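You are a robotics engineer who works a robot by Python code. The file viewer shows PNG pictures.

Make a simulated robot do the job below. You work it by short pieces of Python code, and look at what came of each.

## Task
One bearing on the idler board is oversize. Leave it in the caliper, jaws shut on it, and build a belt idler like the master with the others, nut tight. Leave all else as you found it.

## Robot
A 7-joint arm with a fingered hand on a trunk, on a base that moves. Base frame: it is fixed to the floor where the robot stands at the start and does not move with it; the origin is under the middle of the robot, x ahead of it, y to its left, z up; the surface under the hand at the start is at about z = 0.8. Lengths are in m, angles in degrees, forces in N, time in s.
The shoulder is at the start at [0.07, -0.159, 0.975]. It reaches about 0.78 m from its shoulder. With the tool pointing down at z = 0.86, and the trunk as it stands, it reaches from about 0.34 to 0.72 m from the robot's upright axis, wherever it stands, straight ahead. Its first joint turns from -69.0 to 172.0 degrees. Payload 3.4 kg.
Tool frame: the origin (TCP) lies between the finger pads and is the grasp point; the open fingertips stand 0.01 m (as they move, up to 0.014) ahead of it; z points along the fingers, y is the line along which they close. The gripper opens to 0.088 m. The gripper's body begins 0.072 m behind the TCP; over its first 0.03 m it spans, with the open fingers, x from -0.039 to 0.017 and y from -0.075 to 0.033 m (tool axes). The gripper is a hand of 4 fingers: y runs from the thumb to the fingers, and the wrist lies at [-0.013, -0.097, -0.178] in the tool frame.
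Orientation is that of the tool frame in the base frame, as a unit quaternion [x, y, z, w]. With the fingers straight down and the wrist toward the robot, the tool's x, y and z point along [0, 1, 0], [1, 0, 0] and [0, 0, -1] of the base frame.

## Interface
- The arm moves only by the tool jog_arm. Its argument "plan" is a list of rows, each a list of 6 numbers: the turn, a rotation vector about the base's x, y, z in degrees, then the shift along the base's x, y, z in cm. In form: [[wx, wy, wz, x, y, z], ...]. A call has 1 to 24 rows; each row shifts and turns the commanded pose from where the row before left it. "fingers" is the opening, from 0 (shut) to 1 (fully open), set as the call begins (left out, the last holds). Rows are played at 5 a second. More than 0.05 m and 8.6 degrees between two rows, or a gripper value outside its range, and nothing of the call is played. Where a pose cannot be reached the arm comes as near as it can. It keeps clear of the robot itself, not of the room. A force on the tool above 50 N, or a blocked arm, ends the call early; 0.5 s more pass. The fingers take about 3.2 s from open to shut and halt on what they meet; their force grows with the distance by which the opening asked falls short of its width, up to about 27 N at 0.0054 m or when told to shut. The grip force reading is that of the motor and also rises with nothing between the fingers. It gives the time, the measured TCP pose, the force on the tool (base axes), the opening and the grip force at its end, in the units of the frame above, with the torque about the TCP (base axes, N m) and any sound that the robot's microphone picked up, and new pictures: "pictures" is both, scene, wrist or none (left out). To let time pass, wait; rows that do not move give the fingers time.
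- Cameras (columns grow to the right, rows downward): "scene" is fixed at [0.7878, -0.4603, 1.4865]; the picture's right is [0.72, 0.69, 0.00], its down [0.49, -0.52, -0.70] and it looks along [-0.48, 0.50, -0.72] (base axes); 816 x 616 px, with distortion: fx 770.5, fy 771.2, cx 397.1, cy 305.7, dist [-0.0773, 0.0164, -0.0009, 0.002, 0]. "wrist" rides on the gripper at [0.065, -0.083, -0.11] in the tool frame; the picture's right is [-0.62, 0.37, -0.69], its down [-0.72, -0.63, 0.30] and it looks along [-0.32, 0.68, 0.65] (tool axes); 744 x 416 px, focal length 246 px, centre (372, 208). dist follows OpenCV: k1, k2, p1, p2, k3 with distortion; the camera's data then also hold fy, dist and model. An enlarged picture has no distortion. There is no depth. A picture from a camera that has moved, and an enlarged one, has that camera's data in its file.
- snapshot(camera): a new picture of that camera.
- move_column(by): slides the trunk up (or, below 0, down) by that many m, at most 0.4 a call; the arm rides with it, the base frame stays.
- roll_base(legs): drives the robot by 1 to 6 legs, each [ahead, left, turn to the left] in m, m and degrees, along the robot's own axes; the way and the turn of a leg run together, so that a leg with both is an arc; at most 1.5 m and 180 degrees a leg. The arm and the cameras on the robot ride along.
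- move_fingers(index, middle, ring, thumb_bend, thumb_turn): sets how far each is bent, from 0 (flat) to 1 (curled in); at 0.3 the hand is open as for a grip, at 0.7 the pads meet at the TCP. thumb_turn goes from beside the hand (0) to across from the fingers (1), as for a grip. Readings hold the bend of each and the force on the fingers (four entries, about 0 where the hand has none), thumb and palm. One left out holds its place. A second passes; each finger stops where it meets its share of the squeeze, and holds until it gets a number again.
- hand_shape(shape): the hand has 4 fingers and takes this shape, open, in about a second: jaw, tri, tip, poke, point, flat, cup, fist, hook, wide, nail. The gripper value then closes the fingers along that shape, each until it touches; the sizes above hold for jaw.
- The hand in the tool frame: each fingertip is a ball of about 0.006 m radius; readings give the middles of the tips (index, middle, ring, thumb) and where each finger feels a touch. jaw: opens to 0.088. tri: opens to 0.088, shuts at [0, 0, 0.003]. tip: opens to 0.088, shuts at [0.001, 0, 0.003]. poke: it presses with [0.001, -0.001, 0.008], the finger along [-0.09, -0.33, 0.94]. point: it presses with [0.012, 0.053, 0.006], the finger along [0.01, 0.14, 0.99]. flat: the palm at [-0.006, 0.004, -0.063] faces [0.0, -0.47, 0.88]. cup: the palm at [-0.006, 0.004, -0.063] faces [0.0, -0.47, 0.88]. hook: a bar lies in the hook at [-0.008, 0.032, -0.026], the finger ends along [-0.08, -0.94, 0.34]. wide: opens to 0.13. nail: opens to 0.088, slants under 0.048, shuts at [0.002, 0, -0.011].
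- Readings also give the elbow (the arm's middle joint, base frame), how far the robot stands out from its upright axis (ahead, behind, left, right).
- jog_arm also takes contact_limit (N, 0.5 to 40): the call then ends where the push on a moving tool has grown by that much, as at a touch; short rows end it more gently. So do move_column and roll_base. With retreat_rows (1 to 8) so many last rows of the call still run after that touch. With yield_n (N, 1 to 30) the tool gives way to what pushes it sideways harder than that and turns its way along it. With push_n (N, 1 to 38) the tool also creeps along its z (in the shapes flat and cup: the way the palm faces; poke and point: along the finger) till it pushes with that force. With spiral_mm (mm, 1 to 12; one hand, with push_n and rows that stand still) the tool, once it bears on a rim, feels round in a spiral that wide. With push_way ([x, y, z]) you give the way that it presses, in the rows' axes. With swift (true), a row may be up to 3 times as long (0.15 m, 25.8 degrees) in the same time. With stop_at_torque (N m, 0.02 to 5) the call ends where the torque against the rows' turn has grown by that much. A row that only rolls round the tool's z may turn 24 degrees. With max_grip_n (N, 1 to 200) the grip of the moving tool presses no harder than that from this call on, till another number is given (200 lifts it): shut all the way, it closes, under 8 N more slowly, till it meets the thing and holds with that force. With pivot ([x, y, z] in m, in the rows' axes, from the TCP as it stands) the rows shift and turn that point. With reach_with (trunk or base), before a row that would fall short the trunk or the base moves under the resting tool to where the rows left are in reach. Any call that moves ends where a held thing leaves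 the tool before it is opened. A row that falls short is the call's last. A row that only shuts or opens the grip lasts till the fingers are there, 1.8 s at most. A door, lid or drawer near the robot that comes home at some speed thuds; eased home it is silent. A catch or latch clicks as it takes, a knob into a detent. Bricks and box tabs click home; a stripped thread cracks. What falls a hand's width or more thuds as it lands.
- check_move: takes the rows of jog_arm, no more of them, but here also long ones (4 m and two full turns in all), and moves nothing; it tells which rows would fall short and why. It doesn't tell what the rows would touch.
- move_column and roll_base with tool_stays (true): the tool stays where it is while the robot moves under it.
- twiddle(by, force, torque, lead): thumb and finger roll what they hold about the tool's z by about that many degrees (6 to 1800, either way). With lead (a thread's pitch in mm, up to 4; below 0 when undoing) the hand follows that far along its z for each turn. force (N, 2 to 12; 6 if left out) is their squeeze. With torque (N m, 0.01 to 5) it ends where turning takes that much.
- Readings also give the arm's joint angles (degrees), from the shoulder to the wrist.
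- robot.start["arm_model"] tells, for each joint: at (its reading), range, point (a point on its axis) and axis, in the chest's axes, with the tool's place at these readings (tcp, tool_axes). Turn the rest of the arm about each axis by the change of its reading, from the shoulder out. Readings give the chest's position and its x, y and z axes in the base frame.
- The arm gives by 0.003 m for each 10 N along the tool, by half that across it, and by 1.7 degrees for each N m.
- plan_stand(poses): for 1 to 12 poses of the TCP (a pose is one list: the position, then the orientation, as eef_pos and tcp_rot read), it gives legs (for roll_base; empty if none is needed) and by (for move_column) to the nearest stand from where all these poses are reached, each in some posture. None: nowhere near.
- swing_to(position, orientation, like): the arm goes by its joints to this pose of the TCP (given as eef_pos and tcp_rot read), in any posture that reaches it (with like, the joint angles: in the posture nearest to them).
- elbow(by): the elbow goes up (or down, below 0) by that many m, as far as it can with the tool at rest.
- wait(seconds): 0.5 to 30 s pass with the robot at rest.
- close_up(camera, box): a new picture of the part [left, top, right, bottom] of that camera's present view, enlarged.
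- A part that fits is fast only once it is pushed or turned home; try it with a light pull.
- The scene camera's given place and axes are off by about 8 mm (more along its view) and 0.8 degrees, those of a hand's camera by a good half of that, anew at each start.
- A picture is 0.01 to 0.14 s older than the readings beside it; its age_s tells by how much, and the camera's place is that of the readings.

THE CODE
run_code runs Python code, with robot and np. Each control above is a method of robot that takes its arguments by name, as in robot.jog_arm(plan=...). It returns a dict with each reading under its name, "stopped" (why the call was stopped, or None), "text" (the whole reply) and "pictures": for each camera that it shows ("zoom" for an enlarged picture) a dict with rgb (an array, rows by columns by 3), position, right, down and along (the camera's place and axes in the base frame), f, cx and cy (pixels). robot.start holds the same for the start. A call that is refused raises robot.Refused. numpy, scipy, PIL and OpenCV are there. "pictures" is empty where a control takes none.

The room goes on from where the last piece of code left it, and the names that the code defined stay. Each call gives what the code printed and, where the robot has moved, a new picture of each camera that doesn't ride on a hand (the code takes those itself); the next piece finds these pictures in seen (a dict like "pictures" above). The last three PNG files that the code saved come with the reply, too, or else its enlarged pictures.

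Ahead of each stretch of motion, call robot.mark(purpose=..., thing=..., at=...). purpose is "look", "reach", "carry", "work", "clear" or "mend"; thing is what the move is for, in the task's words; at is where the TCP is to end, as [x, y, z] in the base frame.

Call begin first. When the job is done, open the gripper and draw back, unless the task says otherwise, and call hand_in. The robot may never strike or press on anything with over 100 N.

Request:
begin()

```text
The code runs in /workdir/runs/start0.
clock: 0.0
eef_pos: [0.5213, -0.1733, 1.0922]
tcp_rot: [0.707, 0.707, 0.0, -0.001]
wrist_force: [-0.9, 0.1, -0.4]
moment: [0.0, -0.01, 0.02]
finger_gap: 0.0874
grasp_force: 0.1
shape: jaw
bend: [0.3, 0.3, 0.3, 0.3, 0.97]
finger forces: [0.0, 0.0, 0.0, 0.0, 0.0, 0.0]
fingertips: [[0.0043, 0.0492, 0.0019], [-0.0093, 0.0498, 0.0029], [-0.0236, 0.0497, 0.0004], [0.0002, -0.0496, 0.0013]]
joint angles: [169.6, -15.1, -21.9, 84.8, 31.9, -56.2, -23.9]
elbow: [0.1459, -0.0975, 1.2403]
trunk travel left (down, up): [-0.598, 0.242]
robot x, y, heading: [0.0005, 0.0024, -0.1]
stands out: [0.584, 0.225, 0.227, 0.234]
chest position: [-0.0001, -0.0006, 0.9758]
chest axes: [[1.0, 0.0, -0.0004], [0.0, 1.0, 0.0007], [0.0004, -0.0007, 1.0]]
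at 0 s; pictures: scene
```

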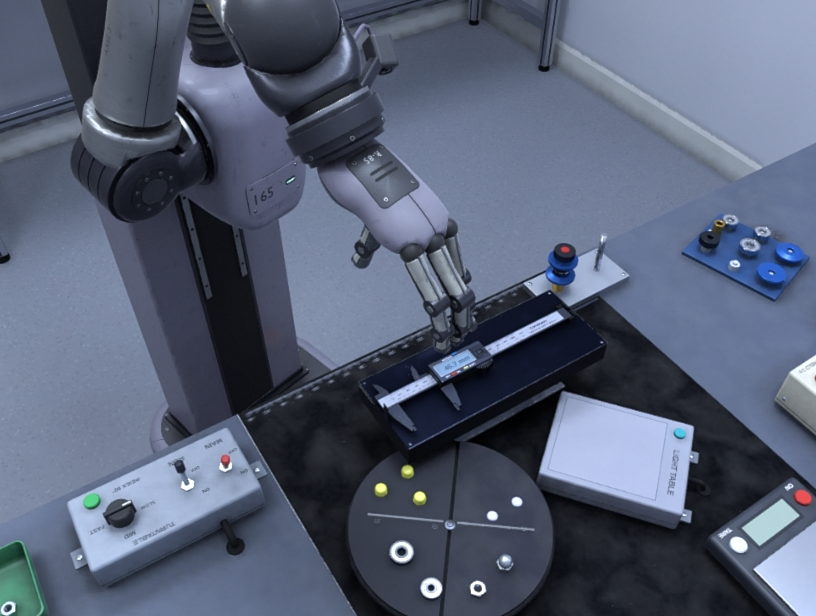

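```python
print(robot.start.keys())
print({k:v for k,v in robot.start.items() if k not in ('pictures','text')})
from PIL import Image
def save(p,name):
    Image.fromarray(np.asarray(p['rgb']).astype(np.uint8)).save(name)
def cu(cam,box,name):
    r=robot.close_up(camera=cam,box=box)
    p=r['pictures']['zoom']
    save(p,name)
    return p
z1=cu('scene',[675,195,815,305],'board.png')
z2=cu('scene',[510,215,650,320],'master.png')
z3=cu('scene',[350,280,620,470],'caliper.png')
print({k:v for k,v in z1.items() if k!='rgb'}, z1['rgb'].shape)
```

```text
dict_keys(['stopped', 'text', 'clock', 'eef_pos', 'tcp_rot', 'wrist_force', 'moment', 'finger_gap', 'grasp_force', 'shape', 'bend', 'finger forces', 'fingertips', 'joint angles', 'elbow', 'trunk travel left (down, up)', 'robot x, y, heading', 'stands out', 'chest position', 'chest axes', 'pictures', 'arm_model'])
{'stopped': None, 'clock': 0.0, 'eef_pos': [0.5213, -0.1733, 1.0922], 'tcp_rot': [0.707, 0.707, 0.0, -0.001], 'wrist_force': [-0.9, 0.1, -0.4], 'moment': [0.0, -0.01, 0.02], 'finger_gap': 0.0874, 'grasp_force': 0.1, 'shape': 'jaw', 'bend': [0.3, 0.3, 0.3, 0.3, 0.97], 'finger forces': [0.0, 0.0, 0.0, 0.0, 0.0, 0.0], 'fingertips': [[0.0043, 0.0492, 0.0019], [-0.0093, 0.0498, 0.0029], [-0.0236, 0.0497, 0.0004], [0.0002, -0.0496, 0.0013]], 'joint angles': [169.6, -15.1, -21.9, 84.8, 31.9, -56.2, -23.9], 'elbow': [0.1459, -0.0975, 1.2403], 'trunk travel left (down, up)': [-0.598, 0.242], 'robot x, y, heading': [0.0005, 0.0024, -0.1], 'stands out': [0.584, 0.225, 0.227, 0.234], 'chest position': [-0.0001, -0.0006, 0.9758], 'chest axes': [[1.0, 0.0, -0.0004], [0.0, 1.0, 0.0007], [0.0004, -0.0007, 1.0]], 'arm_model': {'at': [169.62, -15.09, -21.94, 84.82, 31.88, -56.25, -23.86], 'range': [[-66.0, 170.0], [-23.0, 147.0], [-147.0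, 147.0], [2.0, 144.0], [-164.0, 164.0], [-115.0, 115.0], [-172.0, 172.0]], 'point': [[0.0697, -0.0914, 0.0004], [0.0697, -0.1581, 0.0004], [0.0842, -0.1362, 0.0801], [0.1448, -0.0954, 0.264], [0.2354, -0.1184, 0.2926], [0.4226, -0.1852, 0.2957], [0.4558, -0.1851, 0.2518]], 'axis': [[0.0, -1.0, 0.0007], [0.9837, -0.0001, -0.1798], [0.1736, 0.261, 0.9496], [0.3241, 0.8954, -0.3053], [0.9419, -0.3357, 0.0152], [-0.3221, -0.9148, -0.2436], [0.6029, 0.0002, -0.7978]], 'slides': [False, False, False, False, False, False, False], 'tcp': [0.5197, -0.1725, 0.118], 'tool_axes': [[-0.0007, 1.0, -0.0003], [1.0, 0.0007, 0.0013], [0.0013, -0.0003, -1.0]]}}
{'position': array([ 0.7878, -0.4603,  1.4865]), 'right': array([0.7229, 0.691 , 0.    ]), 'down': array([ 0.4945, -0.5173, -0.6985]), 'along': array([-0.4826,  0.5049, -0.7156]), 'f': 4200.9, 'cx': -1517.9, 'cy': 614.7, 'age_s': 0.026} (612, 816, 3)
at 0 s; pictures: board.png, master.png, caliper.png
```

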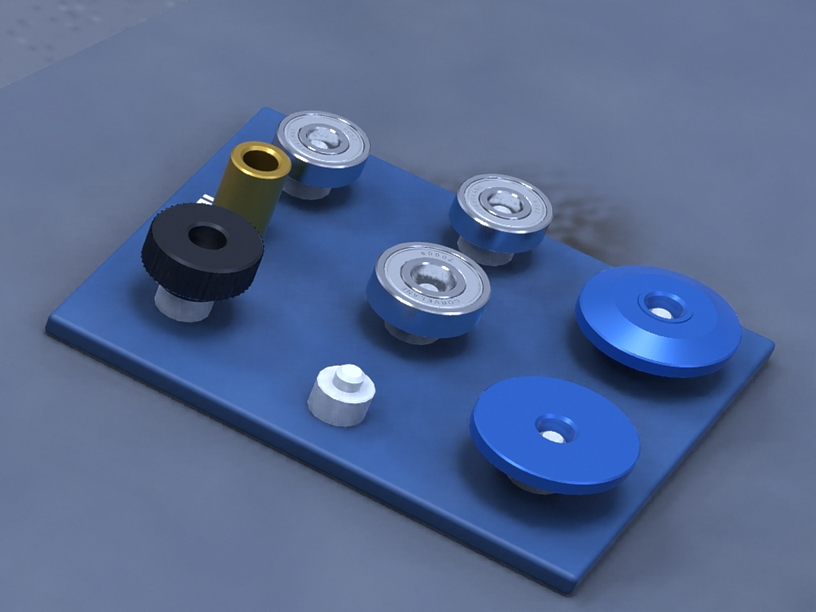

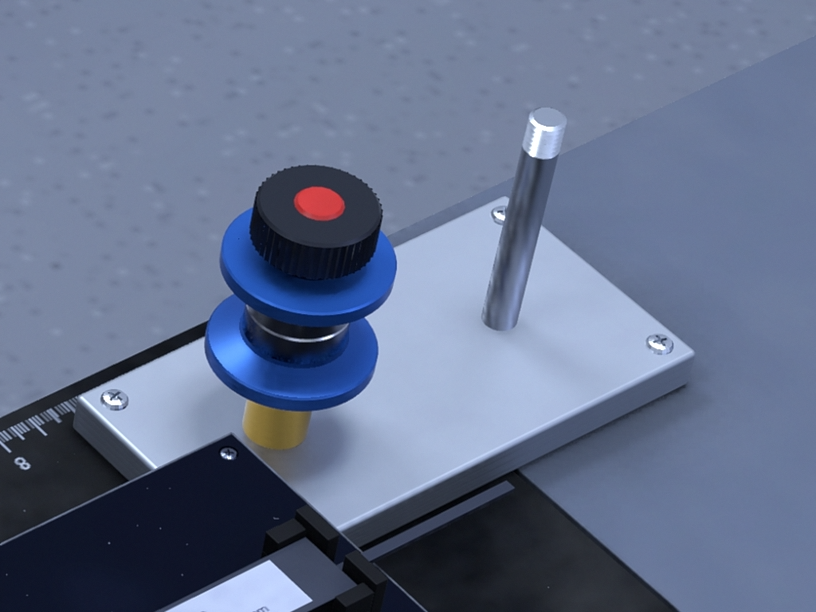

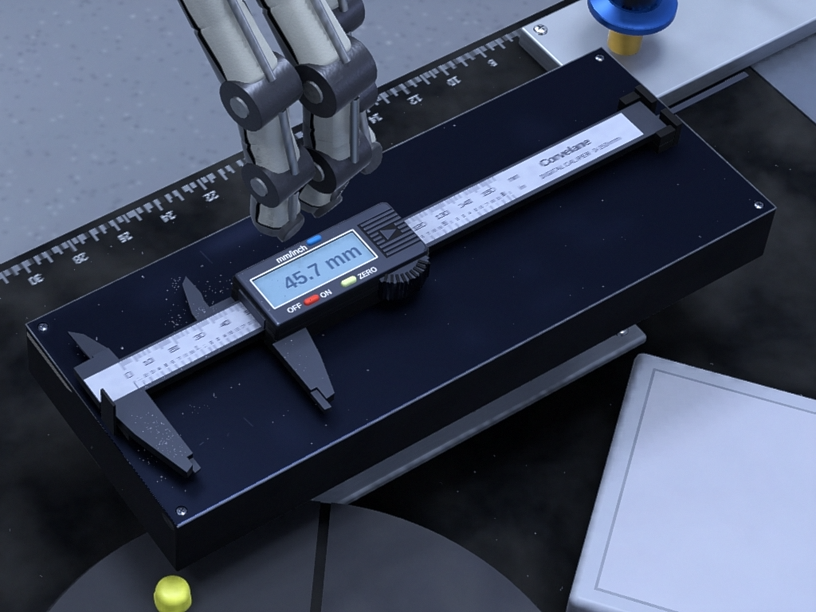

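```python
z4=cu('scene',[535,230,595,300],'master2.png')
z5=cu('scene',[690,205,790,280],'board2.png')
r=robot.snapshot(camera='wrist'); w0=r['pictures']['wrist']; save(w0,'w0.png')
print({k:v for k,v in w0.items() if k!='rgb'})
s0=robot.start['pictures']['scene']
print({k:v for k,v in s0.items() if k!='rgb'})
print({k:v for k,v in z4.items() if k!='rgb'})
print({k:v for k,v in z5.items() if k!='rgb'})
```

```text
{'position': array([ 0.4383, -0.1089,  1.2018]), 'right': array([ 0.3682, -0.6204,  0.6925]), 'down': array([-0.629 , -0.7146, -0.3059]), 'along': array([ 0.6846, -0.323 , -0.6533]), 'f': 245.6, 'cx': 372.0, 'cy': 208.0, 'age_s': 0.052}
{'position': array([ 0.7878, -0.4603,  1.4865]), 'right': array([0.7229, 0.691 , 0.    ]), 'down': array([ 0.4945, -0.5173, -0.6985]), 'along': array([-0.4826,  0.5049, -0.7156]), 'f': 770.5, 'cx': 397.1, 'cy': 305.7, 'fy': 771.2, 'dist': array([-0.0773,  0.0164, -0.0009,  0.002 ,  0.    ]), 'model': 'radial', 'age_s': 0.026}
{'position': array([ 0.7878, -0.4603,  1.4865]), 'right': array([0.7229, 0.691 , 0.    ]), 'down': array([ 0.4945, -0.5173, -0.6985]), 'along': array([-0.4826,  0.5049, -0.7156]), 'f': 6714.4, 'cx': -1059.4, 'cy': 661.4, 'age_s': 0.026}
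{'position': array([ 0.7878, -0.4603,  1.4865]), 'right': array([0.7229, 0.691 , 0.    ]), 'down': array([ 0.4945, -0.5173, -0.6985]), 'along': array([-0.4826,  0.5049, -0.7156]), 'f': 6024.1, 'cx': -2310.3, 'cy': 807.0, 'age_s': 0.026}
at 0 s; pictures: master2.png, board2.png, w0.png
```

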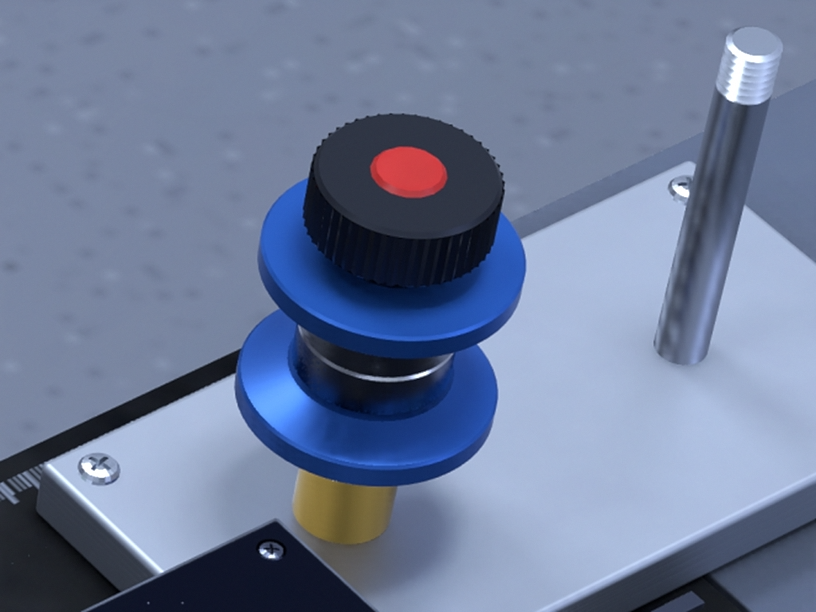

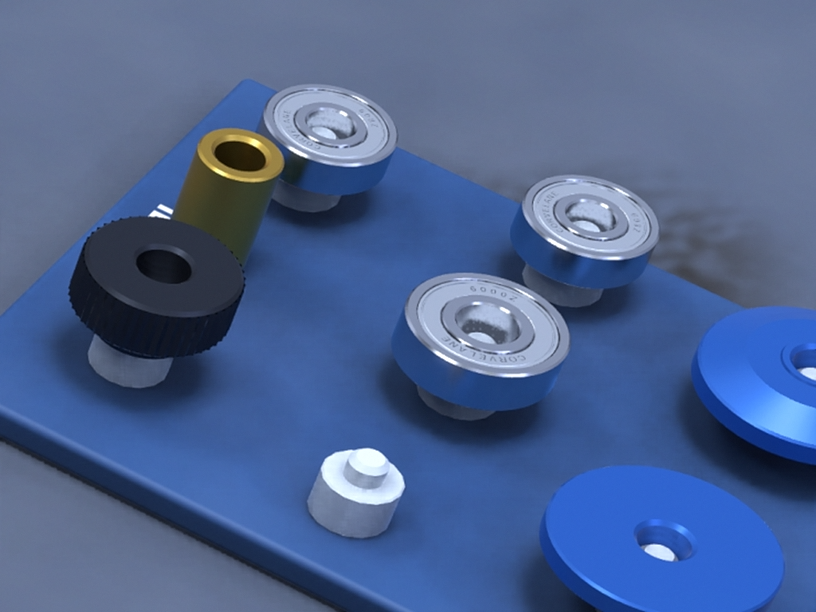

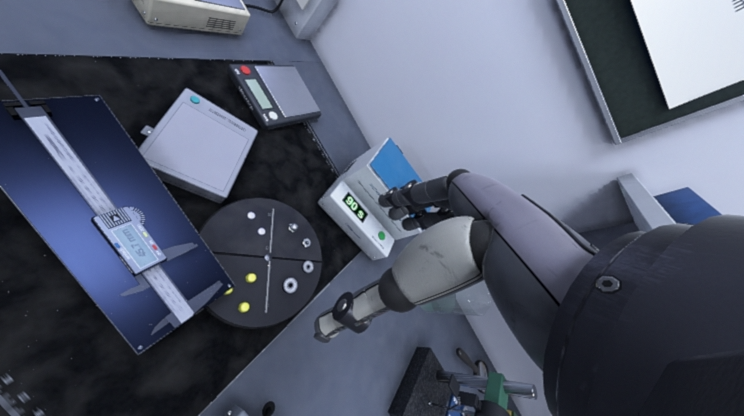

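```python
import cv2
from scipy.spatial.transform import Rotation as Rot
from scipy.optimize import least_squares
np.set_printoptions(precision=4,suppress=True,linewidth=160)
def camR(p): return np.array([p['right'],p['down'],p['along']]).T
def ray(p,u,v):
    if 'dist' in p:
        K=np.array([[p['f'],0,p['cx']],[0,p['fy'],p['cy']],[0,0,1]])
        x,y=cv2.undistortPoints(np.array([[[u,v]]],float),K,np.array(p['dist']))[0,0]
    else:
        x,y=(u-p['cx'])/p['f'],(v-p['cy'])/p['f']
    d=camR(p)@np.array([x,y,1.]); return np.array(p['position']),d/np.linalg.norm(d)
def onz(p,u,v,z):
    o,d=ray(p,u,v); return o+d*(z-o[2])/d[2]
def proj(p,X):
    X=np.atleast_2d(X); c=(X-np.array(p['position']))@camR(p)
    if 'dist' in p:
        K=np.array([[p['f'],0,p['cx']],[0,p['fy'],p['cy']],[0,0,1]])
        return cv2.projectPoints(c,np.zeros(3),np.zeros(3),K,np.array(p['dist']))[0][:,0]
    return np.c_[p['cx']+p['f']*c[:,0]/c[:,2],p['cy']+p['f']*c[:,1]/c[:,2]]
def tri(obs):
    A=np.zeros((3,3));b=np.zeros(3);rs=[]
    for p,u,v in obs:
        o,d=ray(p,u,v);M=np.eye(3)-np.outer(d,d);A+=M;b+=M@o;rs.append((o,M))
    X=np.linalg.solve(A,b); return X,[np.linalg.norm(M@(X-o)) for o,M in rs]
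zc1=cu('scene',[360,325,510,445],'cal1.png')
wc1=cu('wrist',[60,190,260,360],'wcal1.png')
wc2=cu('wrist',[0,60,200,230],'wcal2.png')
for p in (zc1,wc1,wc2): print({k:v for k,v in p.items() if k!='rgb'},p['rgb'].shape)
```

```text
{'position': array([ 0.7878, -0.4603,  1.4865]), 'right': array([0.7229, 0.691 , 0.    ]), 'down': array([ 0.4945, -0.5173, -0.6985]), 'along': array([-0.4826,  0.5049, -0.7156]), 'f': 3914.3, 'cx': 214.9, 'cy': -98.2, 'age_s': 0.026} (612, 816, 3)
{'position': array([ 0.4383, -0.1089,  1.2018]), 'right': array([ 0.3682, -0.6204,  0.6925]), 'down': array([-0.629 , -0.7146, -0.3059]), 'along': array([ 0.6846, -0.323 , -0.6533]), 'f': 601.1, 'cx': 890.8, 'cy': 44.0, 'age_s': 0.052} (416, 744, 3)
{'position': array([ 0.4383, -0.1089,  1.2018]), 'right': array([ 0.3682, -0.6204,  0.6925]), 'down': array([-0.629 , -0.7146, -0.3059]), 'along': array([ 0.6846, -0.323 , -0.6533]), 'f': 601.1, 'cx': 910.3, 'cy': 362.2, 'age_s': 0.052} (416, 744, 3)
at 0 s; pictures: cal1.png, wcal1.png, wcal2.png
```

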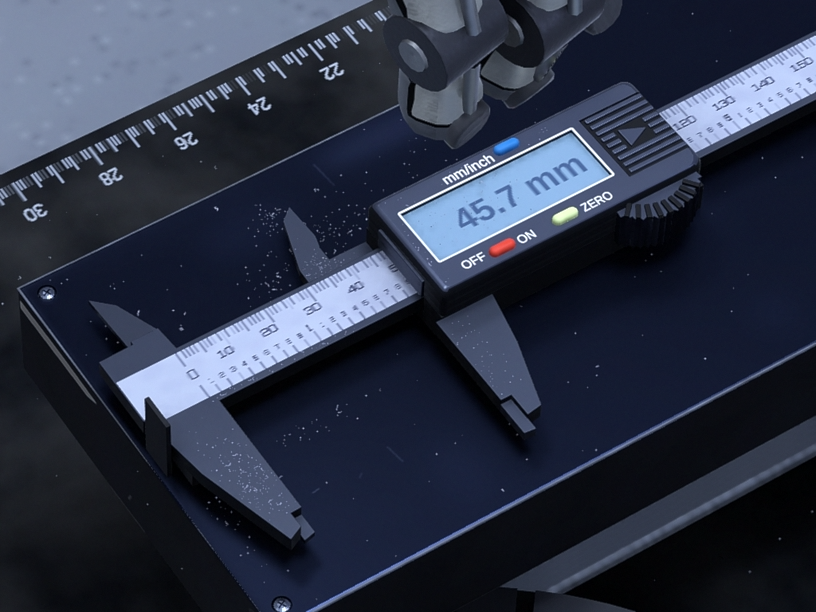

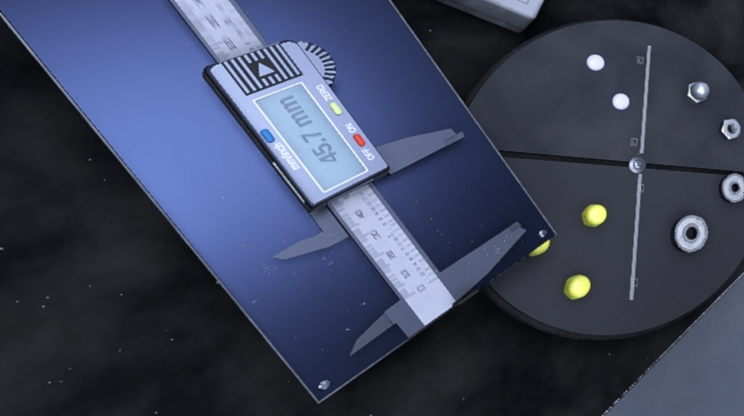

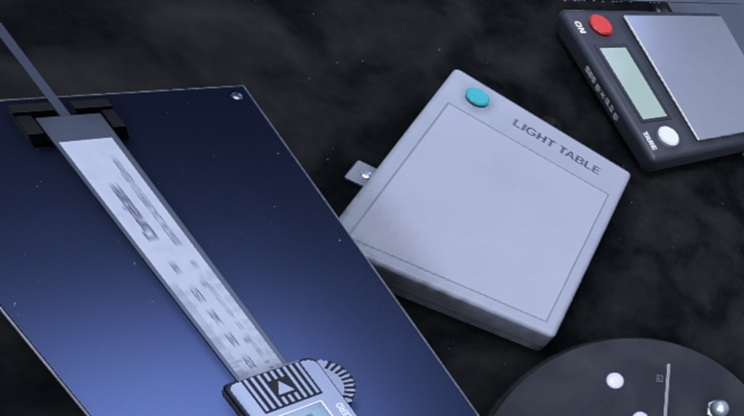

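```python
pts={
'screw_nearL':[(zc1,46,292),(wc1,324,385)],
'screw_farL':[(zc1,282,604),(wc1,542.5,234)],
'screw_farR':[(z3,758,205),(wc2,237,96)],
'red':[(zc1,502,247),(wc1,360,140)],
'zero':[(zc1,565,215),(wc1,336,108)],
'blue':[(zc1,507,145),(wc1,267,135)],
'tipin1':[(zc1,90,301),(wc1,350,355)],
'tipin2':[(zc1,289,207),(wc1,272,258)],
'lcd1':[(zc1,399,213),(wc1,326,193)],
'lcd3':[(zc1,613,175),(wc1,303,81)],
'ttcenter':[(s0,450.5,524.5),(wc1,637,165)],
'yel1':[(s0,419.5,497),(wc1,594,215)],
'yel2':[(s0,381,489),(wc1,577,287)],
'wh1':[(s0,517,502),(wc1,596,62)],
'wh2':[(s0,492.5,516),(wc1,621,101)],
'cyan':[(s0,680,433),(wc2,477,97)],
'redon':[(s0,803,497),(wc2,601,24)],
'tare':[(s0,738.5,544.5),(wc2,668,135)],
}
for k,o in pts.items(): print(k,*tri(o))
for z in (0.8,0.81,0.82):
    print(z,onz(z2,500,320,z),onz(z2,275,430,z),onz(z1,432,277,z),onz(z1,50,320,z),onz(z1,575,580,z))
```

```text
screw_nearL [ 0.4345 -0.1388  0.8899] [np.float64(0.0004511722451637531), np.float64(0.00045117224516378674)]
screw_farL [ 0.5143 -0.1593  0.8866] [np.float64(0.001994729483718029), np.float64(0.0019947294837181343)]
screw_farR [0.5744 0.0631 0.8895] [np.float64(0.0054458187887367285), np.float64(0.005445818788736641)]
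red [ 0.4983 -0.082   0.9064] [np.float64(0.0026351941548734357), np.float64(0.0026351941548733893)]
zero [ 0.502  -0.068   0.9066] [np.float64(0.0028003601927963097), np.float64(0.0028003601927962113)]
blue [ 0.483  -0.0627  0.9076] [np.float64(0.0025970596448903083), np.float64(0.0025970596448903864)]
tipin1 [ 0.4448 -0.1372  0.8946] [np.float64(0.0007168099476571694), np.float64(0.0007168099476571909)]
tipin2 [ 0.4564 -0.095   0.8954] [np.float64(0.0016670748568699794), np.float64(0.0016670748568699766)]
lcd1 [ 0.4789 -0.0894  0.9072] [np.float64(0.0023793588128265303), np.float64(0.0023793588128266418)]
lcd3 [ 0.5025 -0.0542  0.907 ] [np.float64(0.002795729621828792), np.float64(0.0027957296218286557)]
ttcenter [ 0.5824 -0.1791  0.8463] [np.float64(0.002898354545202556), np.float64(0.0028983545452025126)]
yel1 [ 0.5448 -0.1788  0.8507] [np.float64(0.00199799471524016), np.float64(0.001997994715240081)]
yel2 [ 0.5129 -0.1968  0.8501] [np.float64(0.0014637730770675184), np.float64(0.0014637730770675637)]
wh1 [ 0.6125 -0.1203  0.8473] [np.float64(0.00362769701595167), np.float64(0.003627697015951784)]
wh2 [ 0.6049 -0.1467  0.8468] [np.float64(0.0032431055465102308), np.float64(0.003243105546510136)]
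cyan [0.6851 0.0501 0.8478] [np.float64(0.006135237944729692), np.float64(0.0061352379447296304)]
redon [0.8094 0.0693 0.8418] [np.float64(0.006808006622699046), np.float64(0.00680800662269893)]
tare [ 0.786  -0.0163  0.8403] [np.float64(0.005975641894529012), np.float64(0.00597564189452911)]
0.8 [0.468  0.2515 0.8   ] [0.452 0.187 0.8  ] [0.5933 0.4425 0.8   ] [0.5329 0.3626 0.8   ] [0.6654 0.3651 0.8   ]
0.81 [0.4726 0.2412 0.81  ] [0.4569 0.1776 0.81  ] [0.5962 0.4293 0.81  ] [0.5366 0.3507 0.81  ] [0.6672 0.3531 0.81  ]
0.82 [0.4773 0.2308 0.82  ] [0.4618 0.1682 0.82  ] [0.599  0.4162 0.82  ] [0.5404 0.3387 0.82  ] [0.669 0.341 0.82 ]
at 0 s; pictures: none, as the robot has not moved
```

```python
from PIL import ImageDraw
def pose(r): return np.array(r['eef_pos']),Rot.from_quat(r['tcp_rot'])
def tipsW(r):
    P,R=pose(r); return P+R.apply(np.array(r['fingertips']))
def draw(p,name,pts=None,polys=None,rad=None,col=(255,0,0)):
    im=Image.fromarray(np.asarray(p['rgb']).astype(np.uint8)); d=ImageDraw.Draw(im)
    if pts is not None:
        for X in np.atleast_2d(pts):
            u,v=proj(p,X)[0]; d.line([u-4,v,u+4,v],fill=col); d.line([u,v-4,u,v+4],fill=col)
            if rad:
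                rr=rad*p['f']/((X-p['position'])@p['along']); d.ellipse([u-rr,v-rr,u+rr,v+rr],outline=col)
    for L in (polys or []):
        d.line([tuple(q) for q in proj(p,L)],fill=(0,255,0))
    im.save(name)
T=tipsW(robot.start); print(T, proj(s0,T), proj(w0,T))
zh0=cu('scene',[330,230,500,360],'h0.png'); draw(zh0,'h0.png',T,rad=0.006)
wh0=cu('wrist',[280,170,480,350],'wh0.png'); draw(wh0,'wh0.png',T,rad=0.006)
def Rdown(yaw): return Rot.from_euler('z',yaw,degrees=True)*Rot.from_matrix(np.array([[0,1,0],[1,0,0],[0,0,-1.]]).T)
def P7(p,yaw): return list(p)+list(Rdown(yaw).as_quat())
print(robot.plan_stand(poses=[P7([0.61,0.39,0.84],0),P7([0.51,-0.13,0.895],-15),P7([0.66,0.45,0.84],0),P7([0.48,0.225,0.84],0),P7([0.48,0.225,0.93],0),P7([0.66,0.45,0.93],0),P7([0.51,-0.13,0.96],-15)])['text'])
```

```text
[[ 0.5705 -0.169   1.0902]
 [ 0.5711 -0.1826  1.0892]
 [ 0.571  -0.1969  1.0917]
 [ 0.4717 -0.1731  1.091 ]] [[460.688  332.5329]
 [448.4085 344.5785]
 [434.5496 353.5749]
 [357.245  267.7212]] [[383.6912 199.8321]
 [393.7233 212.6621]
 [406.949  224.8235]
 [319.8682 332.4273]]
legs: [[0.075, 0.375, 0.0]]
by: 0.0
at 0 s; pictures: scene, h0.png, wh0.png
```

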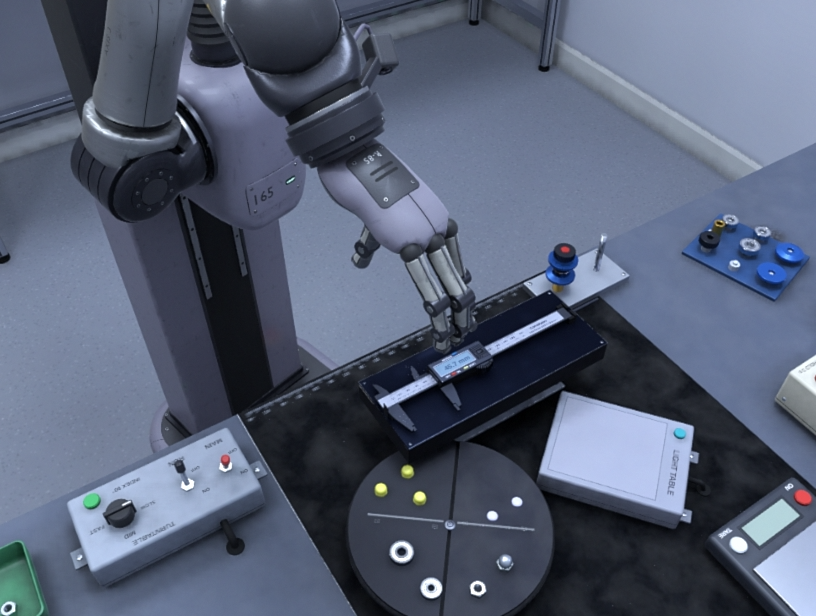

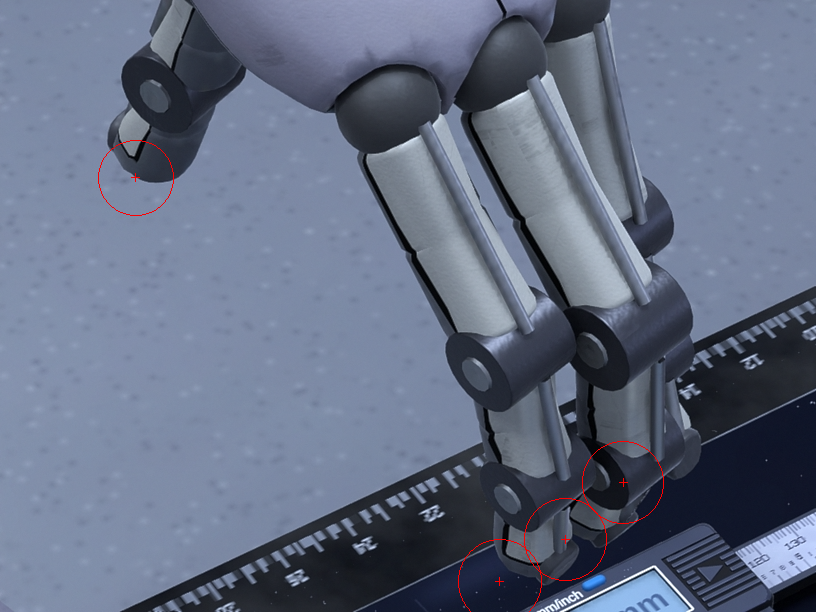

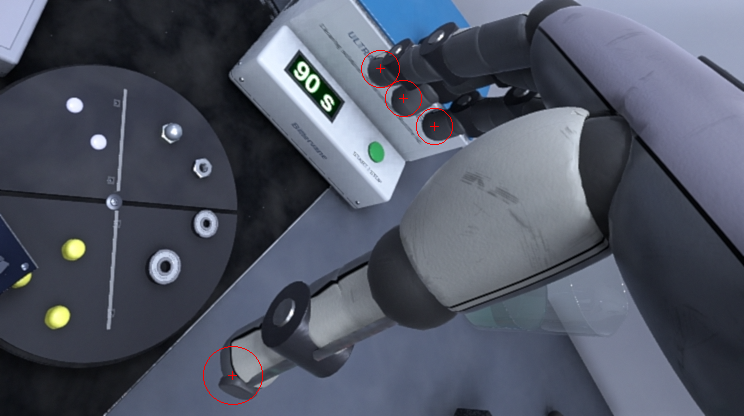

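```python
am=robot.start['arm_model']
A_at=np.array(am['at']);A_pt=np.array(am['point']);A_ax=np.array(am['axis']);A_rg=np.array(am['range'])
A_R0=np.array(am['tool_axes']).T
def fk(q):
    R=np.eye(3);t=np.zeros(3);P=[]
    for i in range(7):
        P.append(R@A_pt[i]+t)
        Ri=Rot.from_rotvec(A_ax[i]/np.linalg.norm(A_ax[i])*np.radians(q[i]-A_at[i])).as_matrix()
        t=t+R@(A_pt[i]-Ri@A_pt[i]);R=R@Ri
    return R@np.array(am['tcp'])+t,R@A_R0,np.array(P)
def ik(p,Rt,chest,q0=None):
    q0=A_at.copy() if q0 is None else np.array(q0,float)
    q0=np.clip(q0,A_rg[:,0]+.5,A_rg[:,1]-.5)
    def f(q):
        P,R,_=fk(q)
        return np.r_[(P+chest-p)*1000,np.degrees(Rot.from_matrix(R@Rt.as_matrix().T).as_rotvec())*3,(q-q0)*0.01]
    s=least_squares(f,q0,bounds=(A_rg[:,0],A_rg[:,1])); return s.x,np.linalg.norm(s.fun[:6])
for ch in ([0.0,0.375,0.976],[0.075,0.375,0.976],[0.075,0.42,0.976],[0.05,0.45,0.976],[0.1,0.42,0.976]):
    print(ch)
    for p,y in (([0.60,0.40,0.84],15),([0.66,0.45,0.84],15),([0.48,0.225,0.84],15),([0.48,0.225,0.93],15),([0.51,-0.13,0.895],-15),([0.51,-0.13,0.96],-15)):
        q,e=ik(np.array(p),Rdown(y),np.array(ch)); print('  ',p,y,np.round(q),round(e,2), (fk(q)[2][3]+ch).round(2))
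# table edge & floor
for uv in ((245,414),(0,532),(610,238),(815,146)): print(onz(s0,*uv,0.82))
for uv in ((555,68),(745,172),(545,70),(475,22),(335,362),(150,440)): print(onz(s0,*uv,0.0))
```

```text
[0.0, 0.375, 0.976]
   [0.6, 0.4, 0.84] 15 [141. -23.   2.  83.  36. -20. -23.] 0.0 [0.25 0.33 1.16]
   [0.66, 0.45, 0.84] 15 [124. -23.   2.  52.  10. -32.   2.] 0.01 [0.3  0.33 1.09]
   [0.48, 0.225, 0.84] 15 [161.  13.   1. 123.  19.  -3. -41.] 0.01 [0.18 0.16 1.23]
   [0.48, 0.225, 0.93] 15 [170. -14. -14. 117.  60. -34. -67.] 0.01 [0.14 0.28 1.24]
   [0.51, -0.13, 0.895] -15 [150.  28. -35.  75.  26. -35. -47.] 0.0 [0.21 0.07 1.17]
   [0.51, -0.13, 0.96] -15 [152.  25. -38.  68.  25. -45. -42.] 0.0 [0.21 0.08 1.18]
[0.075, 0.375, 0.976]
   [0.6, 0.4, 0.84] 15 [154. -20.  12. 105.  39. -11. -27.] 0.0 [0.28 0.32 1.2 ]
   [0.66, 0.45, 0.84] 15 [142. -23.  12.  82.   8. -19.   5.] 0.01 [0.33 0.33 1.16]
   [0.48, 0.225, 0.84] 15 [ 167.  -23.  -15.  140.  101.  -36. -108.] 0.02 [0.23 0.32 1.22]
   [0.48, 0.225, 0.93] 15 [170. -23. -26. 126.  72. -53. -82.] 32.82 [0.22 0.31 1.23]
   [0.51, -0.13, 0.895] -15 [166.  29. -42.  92.  22. -29. -53.] 0.0 [0.22 0.07 1.2 ]
   [0.51, -0.13, 0.96] -15 [167.  23. -45.  86.  22. -40. -49.] 0.0 [0.22 0.09 1.22]
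[0.075, 0.42, 0.976]
   [0.6, 0.4, 0.84] 15 [154. -11.  11. 108.  34.  -8. -31.] 0.01 [0.29 0.32 1.21]
   [0.66, 0.45, 0.84] 15 [144. -23.   5.  87.  35. -18. -22.] 0.0 [0.32 0.37 1.17]
   [0.48, 0.225, 0.84] 15 [ 162.  -21.  -27.  138.   98.  -43. -113.] 0.01 [0.25 0.35 1.22]
   [0.48, 0.225, 0.93] 15 [170. -23. -33. 128.  73. -53. -88.] 14.14 [0.21 0.36 1.23]
   [0.51, -0.13, 0.895] -15 [162.  35. -43.  80.  22. -35. -55.] 0.0 [0.23 0.09 1.18]
   [0.51, -0.13, 0.96] -15 [163.  30. -45.  74.  21. -45. -50.] 0.0 [0.23 0.11 1.19]
[0.05, 0.45, 0.976]
   [0.6, 0.4, 0.84] 15 [150.  -8.   7. 104.  33. -10. -35.] 0.0 [0.28 0.33 1.2 ]
   [0.66, 0.45, 0.84] 15 [139. -21.  -1.  83.  41. -22. -30.] 0.0 [0.31 0.39 1.16]
   [0.48, 0.225, 0.84] 15 [170.  16. -17. 130.  62. -11. -97.] 0.04 [0.19 0.21 1.23]
   [0.48, 0.225, 0.93] 15 [170. -17. -32. 124.  68. -46. -87.] 0.01 [0.19 0.36 1.24]
   [0.51, -0.13, 0.895] -15 [153.  39. -40.  65.  23. -42. -53.] 0.0 [0.23 0.1  1.15]
   [0.51, -0.13, 0.96] -15 [154.  36. -42.  58.  21. -52. -48.] 0.0 [0.23 0.11 1.16]
[0.1, 0.42, 0.976]
   [0.6, 0.4, 0.84] 15 [157. -10.  13. 115.  32.  -5. -29.] 0.01 [0.3  0.32 1.22]
   [0.66, 0.45, 0.84] 15 [148. -23.   8.  95.  39. -15. -25.] 0.0 [0.33 0.37 1.18]
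   [0.48, 0.225, 0.84] 15 [ 164.  -23.  -28.  143.   98.  -45. -116.] 0.01 [0.27 0.36 1.22]
   [0.48, 0.225, 0.93] 15 [170. -23. -37. 131.  73. -58. -92.] 24.73 [0.24 0.36 1.23]
   [0.51, -0.13, 0.895] -15 [168.  34. -47.  85.  21. -34. -57.] 0.0 [0.24 0.09 1.19]
   [0.51, -0.13, 0.96] -15 [168.  29. -48.  79.  20. -45. -52.] 0.0 [0.24 0.11 1.2 ]
[ 0.3324 -0.2192  0.82  ]
[ 0.2721 -0.474   0.82  ]
[0.4561 0.2962 0.82  ]
[0.5688 0.7102 0.82  ]
[-0.6648  1.9508  0.    ]
[0.19  1.828 0.   ]
[-0.6834  1.9103  0.    ]
[-1.1437  2.0406  0.    ]
[-0.191   0.3372  0.    ]
[-0.3291 -0.125   0.    ]
at 0 s; pictures: none, as the robot has not moved
```

```python
for ch in ([0.0,0.43,0.976],[0.0,0.46,0.976],[-0.02,0.44,0.976],[0.0,0.44,1.03]):
    print(ch)
    for p,y in (([0.60,0.40,0.84],10),([0.66,0.45,0.84],10),([0.66,0.45,0.93],10),([0.48,0.225,0.84],10),([0.48,0.225,0.91],10),([0.48,0.225,0.91],0),([0.51,-0.13,0.895],-15),([0.51,-0.13,0.96],-15)):
        q,e=ik(np.array(p),Rdown(y),np.array(ch)); print('  ',p,y,np.round(q),round(e,2), (fk(q)[2][3]+ch).round(2))
def circ(c,r,n=72):
    a=np.linspace(0,2*np.pi,n+1); return np.c_[c[0]+r*np.cos(a),c[1]+r*np.sin(a),np.full(n+1,c[2])]
for z in (0.82,0.83,0.84,0.85):
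    out=[]
    for nm,uv,r in (('big',(487,325),.013),('b1',(330,125),.011),('b2',(591,217),.011)):
        c=onz(z5,*uv,z); q=proj(z5,circ(c,r)); out.append((nm,c.round(4),round(np.ptp(q[:,0]),1)))
    print(z,out)
```

```text
[0.0, 0.43, 0.976]
   [0.6, 0.4, 0.84] 10 [142. -20.  -1.  88.  41. -19. -28.] 0.0 [0.25 0.37 1.17]
   [0.66, 0.45, 0.84] 10 [128. -23.  -6.  62.  24. -29.  -6.] 0.0 [0.29 0.38 1.11]
   [0.66, 0.45, 0.93] 10 [133. -23.  -9.  54.  26. -43.  -5.] 0.0 [0.28 0.38 1.13]
   [0.48, 0.225, 0.84] 10 [163.  17.  -7. 122.  18.  -5. -43.] 0.01 [0.18 0.19 1.22]
   [0.48, 0.225, 0.91] 10 [170.   3. -13. 118.  38. -21. -55.] 0.01 [0.15 0.25 1.25]
   [0.48, 0.225, 0.91] 0 [170.  -3. -13. 119.  39. -18. -44.] 0.01 [0.15 0.28 1.25]
   [0.51, -0.13, 0.895] -15 [143.  36. -34.  58.  25. -43. -48.] 0.0 [0.22 0.09 1.14]
   [0.51, -0.13, 0.96] -15 [144.  34. -37.  49.  23. -53. -43.] 0.01 [0.22 0.1  1.14]
[0.0, 0.46, 0.976]
   [0.6, 0.4, 0.84] 10 [142. -14.  -1.  90.  39. -17. -32.] 0.0 [0.26 0.37 1.17]
   [0.66, 0.45, 0.84] 10 [128. -23. -11.  65.  37. -29. -18.] 0.0 [0.29 0.41 1.12]
   [0.66, 0.45, 0.93] 10 [134. -23. -15.  58.  35. -43. -14.] 0.0 [0.28 0.4  1.14]
   [0.48, 0.225, 0.84] 10 [163.  21. -10. 120.  17.  -7. -47.] 0.01 [0.17 0.2  1.22]
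   [0.48, 0.225, 0.91] 10 [170.   8. -16. 116.  32. -22. -55.] 0.01 [0.14 0.25 1.24]
   [0.48, 0.225, 0.91] 0 [170.   3. -16. 118.  31. -18. -42.] 0.0 [0.15 0.28 1.25]
   [0.51, -0.13, 0.895] -15 [136.  41. -32.  45.  25. -50. -47.] 0.01 [0.23 0.11 1.11]
   [0.51, -0.13, 0.96] -15 [136.  40. -34.  32.  24. -61. -42.] 0.01 [0.23 0.11 1.11]
[-0.02, 0.44, 0.976]
   [0.6, 0.4, 0.84] 10 [138. -19.  -4.  83.  41. -22. -29.] 0.0 [0.25 0.37 1.16]
   [0.66, 0.45, 0.84] 10 [122. -23. -12.  53.  30. -34.  -9.] 0.0 [0.28 0.39 1.09]
   [0.66, 0.45, 0.93] 10 [126. -23. -18.  44.  32. -48.  -7.] 0.01 [0.28 0.38 1.11]
   [0.48, 0.225, 0.84] 10 [159.  17.  -7. 116.  19.  -7. -45.] 0.01 [0.17 0.2  1.22]
   [0.48, 0.225, 0.91] 10 [167.   8. -11. 113.  28. -21. -47.] 0.0 [0.14 0.24 1.24]
   [0.48, 0.225, 0.91] 0 [167.   0. -13. 114.  32. -19. -39.] 0.0 [0.14 0.27 1.24]
   [0.51, -0.13, 0.895] -15 [135.  38. -32.  46.  26. -48. -45.] 0.01 [0.22 0.1  1.11]
   [0.51, -0.13, 0.96] -15 [135.  37. -33.  34.  24. -60. -39.] 0.01 [0.22 0.1  1.11]
[0.0, 0.44, 1.03]
   [0.6, 0.4, 0.84] 10 [135. -14.   3.  90.  36.  -9. -30.] 0.0 [0.28 0.35 1.2 ]
   [0.66, 0.45, 0.84] 10 [122. -23.  -7.  64.  29. -23. -12.] 0.0 [0.3  0.39 1.14]
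   [0.66, 0.45, 0.93] 10 [131. -23.  -8.  61.  28. -34.  -9.] 0.0 [0.28 0.39 1.18]
   [0.48, 0.225, 0.84] 10 [154.  24.  -5. 122.   9.   4. -41.] 0.01 [0.21 0.17 1.25]
   [0.48, 0.225, 0.91] 10 [165.  16.  -9. 121.  20.  -9. -46.] 0.01 [0.17 0.2  1.28]
   [0.48, 0.225, 0.91] 0 [165.   9.  -9. 122.  24.  -5. -37.] 0.01 [0.17 0.23 1.29]
   [0.51, -0.13, 0.895] -15 [138.  41. -30.  58.  26. -38. -52.] 0.0 [0.22 0.09 1.16]
   [0.51, -0.13, 0.96] -15 [141.  37. -34.  53.  25. -47. -47.] 0.0 [0.22 0.1  1.18]
0.82 [('big', array([0.5994, 0.4158, 0.82  ]), np.float64(163.0)), ('b1', array([0.5556, 0.4468, 0.82  ]), np.float64(132.3)), ('b2', array([0.5995, 0.4546, 0.82  ]), np.float64(135.8))]
0.83 [('big', array([0.6022, 0.4026, 0.83  ]), np.float64(165.5)), ('b1', array([0.5591, 0.4332, 0.83  ]), np.float64(134.3)), ('b2', array([0.6023, 0.4408, 0.83  ]), np.float64(137.9))]
0.84 [('big', array([0.605 , 0.3895, 0.84  ]), np.float64(168.0)), ('b1', array([0.5626, 0.4196, 0.84  ]), np.float64(136.4)), ('b2', array([0.6051, 0.4271, 0.84  ]), np.float64(140.0))]
0.85 [('big', array([0.6079, 0.3763, 0.85  ]), np.float64(170.7)), ('b1', array([0.5661, 0.406 , 0.85  ]), np.float64(138.6)), ('b2', array([0.6079, 0.4134, 0.85  ]), np.float64(142.2))]
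at 0 s; pictures: none, as the robot has not moved
```

```python
import time
def zoomat(cam,X,k=6,p=None):
    # enlarged picture centred on a 3D point
    if p is None: p = s0 if cam=='scene' else robot.snapshot(camera='wrist')['pictures']['wrist']
    W,H=(816,616) if cam=='scene' else (744,416)
    u,v=proj(p,np.array(X))[0]; w,h=W/k/2,H/k/2
    u=np.clip(u,w,W-w); v=np.clip(v,h,H-h)
    return robot.close_up(camera=cam,box=[int(u-w),int(v-h),int(u+w),int(v+h)])['pictures']['zoom']
def mosaic(cam,box,k=5):
    W,H=(816,612) if cam=='scene' else (744,416)
    w,h=W/k,H/k
    us=np.linspace(box[0],max(box[0],box[2]-w),max(1,int(np.ceil((box[2]-box[0])/(w*.92)))))
    vs=np.linspace(box[1],max(box[1],box[3]-h),max(1,int(np.ceil((box[3]-box[1])/(h*.92)))))
    tl=[robot.close_up(camera=cam,box=[int(u),int(v),int(u+w),int(v+h)])['pictures']['zoom'] for v in vs for u in us]
    f=tl[0]['f']
    x0=min(-t['cx']/t['f'] for t in tl);y0=min(-t['cy']/t['f'] for t in tl)
    x1=max((W-t['cx'])/t['f'] for t in tl);y1=max((H-t['cy'])/t['f'] for t in tl)
    out=np.zeros((int((y1-y0)*f),int((x1-x0)*f),3),np.uint8);cx,cy=-x0*f,-y0*f
    for t in tl:
        s=f/t['f'];M=np.array([[s,0,cx-s*t['cx']],[0,s,cy-s*t['cy']]])
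        im=cv2.warpAffine(np.asarray(t['rgb']).astype(np.uint8),M,out.shape[1::-1],flags=cv2.INTER_CUBIC,borderMode=cv2.BORDER_REPLICATE)
        m=cv2.warpAffine(np.ones(t['rgb'].shape[:2],np.uint8),M,out.shape[1::-1],flags=cv2.INTER_NEAREST)>0
        out[m]=im[m]
    p=dict(tl[0]);p.update(rgb=out,f=f,cx=cx,cy=cy);return p
t=time.time()
WM0=mosaic('wrist',[0,85,290,365],4); save(WM0,'WM0.png')
print(time.time()-t, WM0['rgb'].shape)
```

```text
3.9079508781433105 (1120, 1160, 3)
at 0 s; pictures: WM0.png
```

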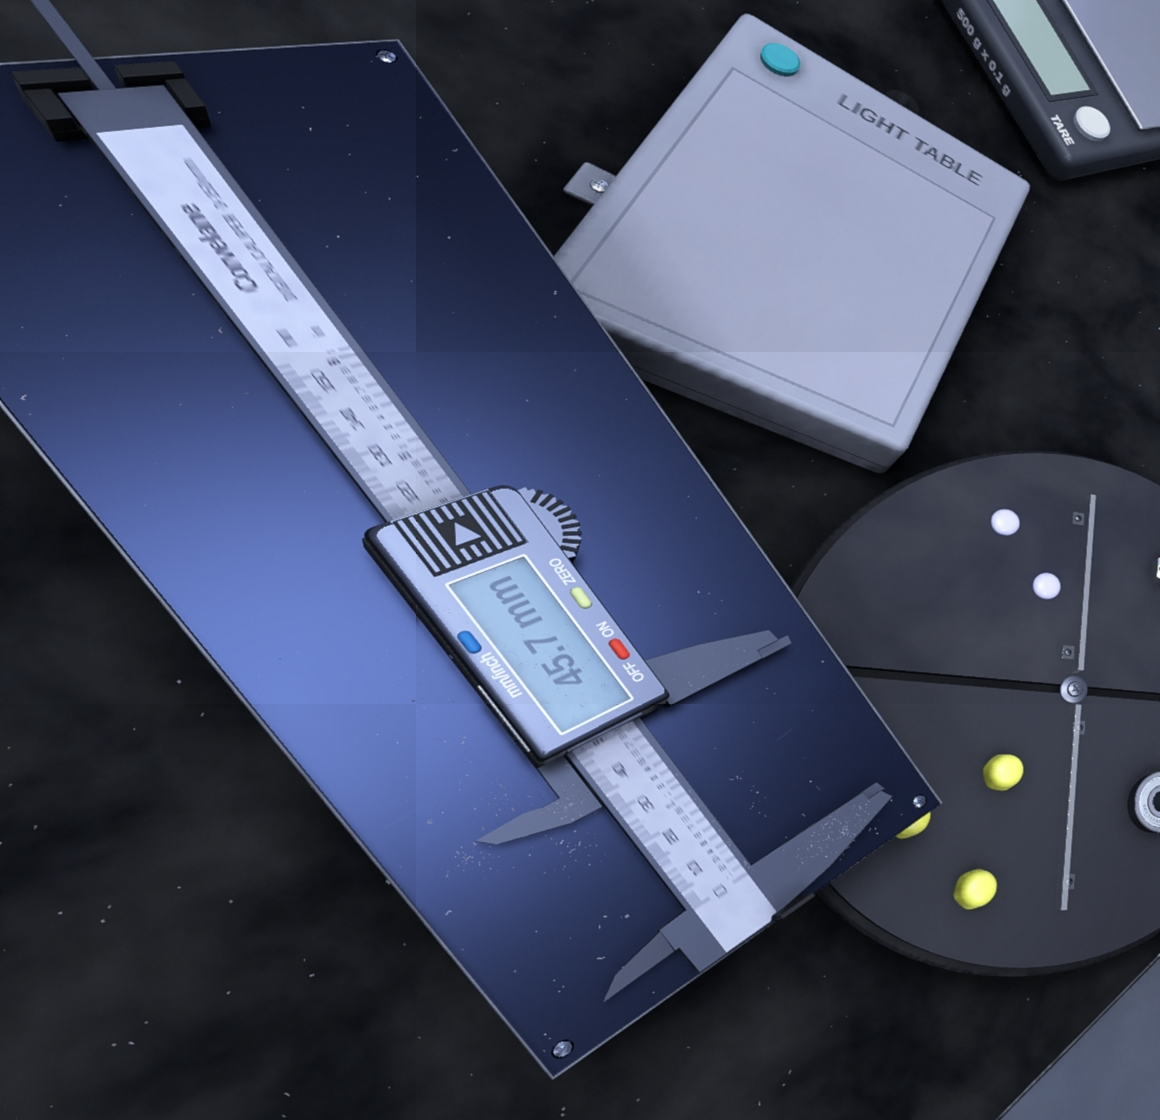

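```python
z6=cu('scene',[715,225,815,300],'board3.png')
z7=cu('scene',[365,360,475,445],'cal2.png')
z8=cu('scene',[420,315,530,400],'cal3.png')
def show(r,extra=()):
    for k in ('stopped','clock','eef_pos','tcp_rot','wrist_force','moment','finger_gap','grasp_force','finger forces','fingertips')+tuple(extra):
        print(k,r.get(k),end='; ')
    print()
robot.mark(purpose='reach',thing='oversize bearing',at=[0.521,0.247,1.092])
r=robot.roll_base(legs=[[0,0.42,0]])
print(r['text'])
w1=robot.snapshot(camera='wrist')['pictures']['wrist']; save(w1,'w1.png'); r1=r
```

```text
clock: 2.7
eef_pos: [0.5208, 0.2509, 1.0914]
tcp_rot: [0.704, 0.711, 0.0, 0.0]
wrist_force: [0.6, -0.6, -0.1]
moment: [0.05, 0.01, 0.02]
finger_gap: 0.0877
grasp_force: 0.1
shape: jaw
bend: [0.3, 0.3, 0.3, 0.3, 0.97]
finger forces: [0.0, 0.1, 0.0, 0.1, 0.1, 0.0]
fingertips: [[0.0043, 0.0492, 0.0019], [-0.0093, 0.0498, 0.0029], [-0.0236, 0.0497, 0.0004], [0.0002, -0.0496, 0.0013]]
joint angles: [169.6, -15.1, -21.9, 84.8, 31.9, -56.2, -23.8]
elbow: [0.1467, 0.3257, 1.242]
trunk travel left (down, up): [-0.598, 0.242]
robot x, y, heading: [-0.0039, 0.422, 0.6]
stands out: [0.585, 0.225, 0.248, 0.249]
chest position: [-0.002, 0.4198, 0.9745]
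chest axes: [[1.0, 0.0088, -0.0004], [-0.0088, 1.0, 0.0016], [0.0004, -0.0016, 1.0]]
at 3 s; pictures: scene, cal2.png, cal3.png, w1.png
```

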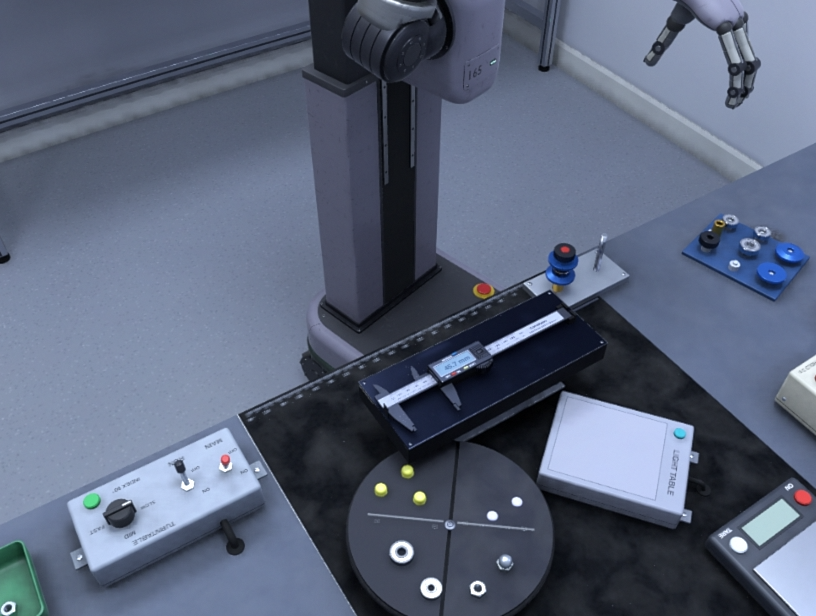

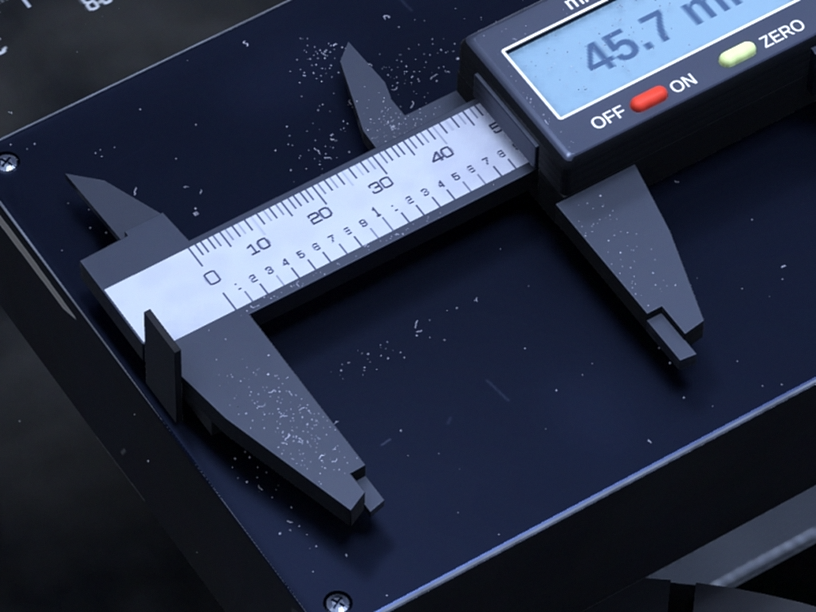

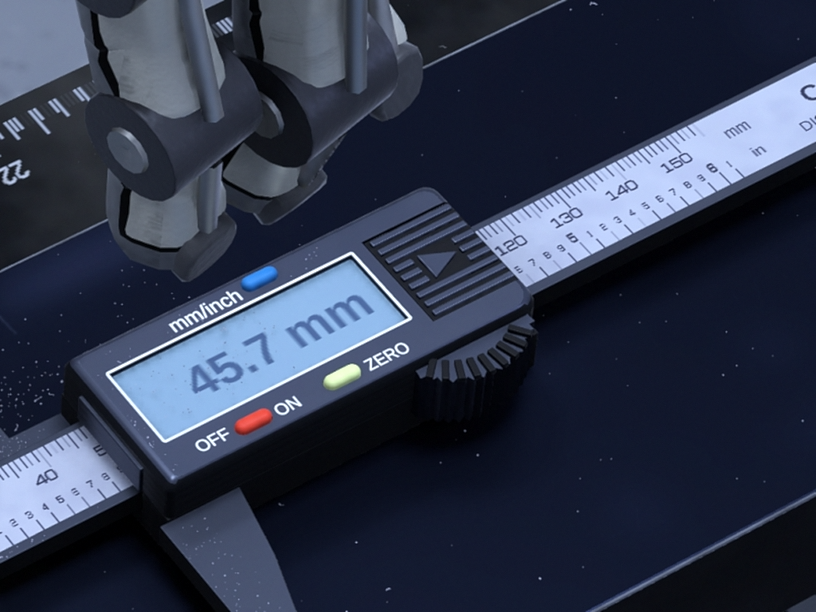

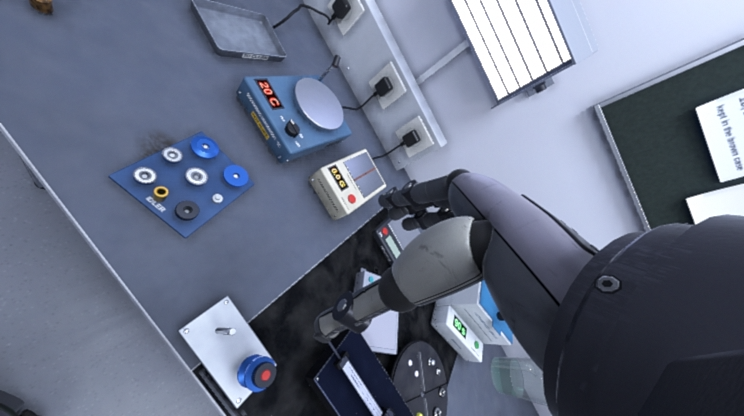

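```python
WB1=mosaic('wrist',[100,122,262,245],5.8); save(WB1,'WB1.png')
WS1=mosaic('wrist',[172,290,296,414],5.8); save(WS1,'WS1.png')
n1=cu('wrist',[620,70,744,230],'n1.png')
print(WB1['rgb'].shape,WS1['rgb'].shape)
```

```text
(718, 943, 3) (722, 748, 3)
at 3 s; pictures: WB1.png, WS1.png, n1.png
```

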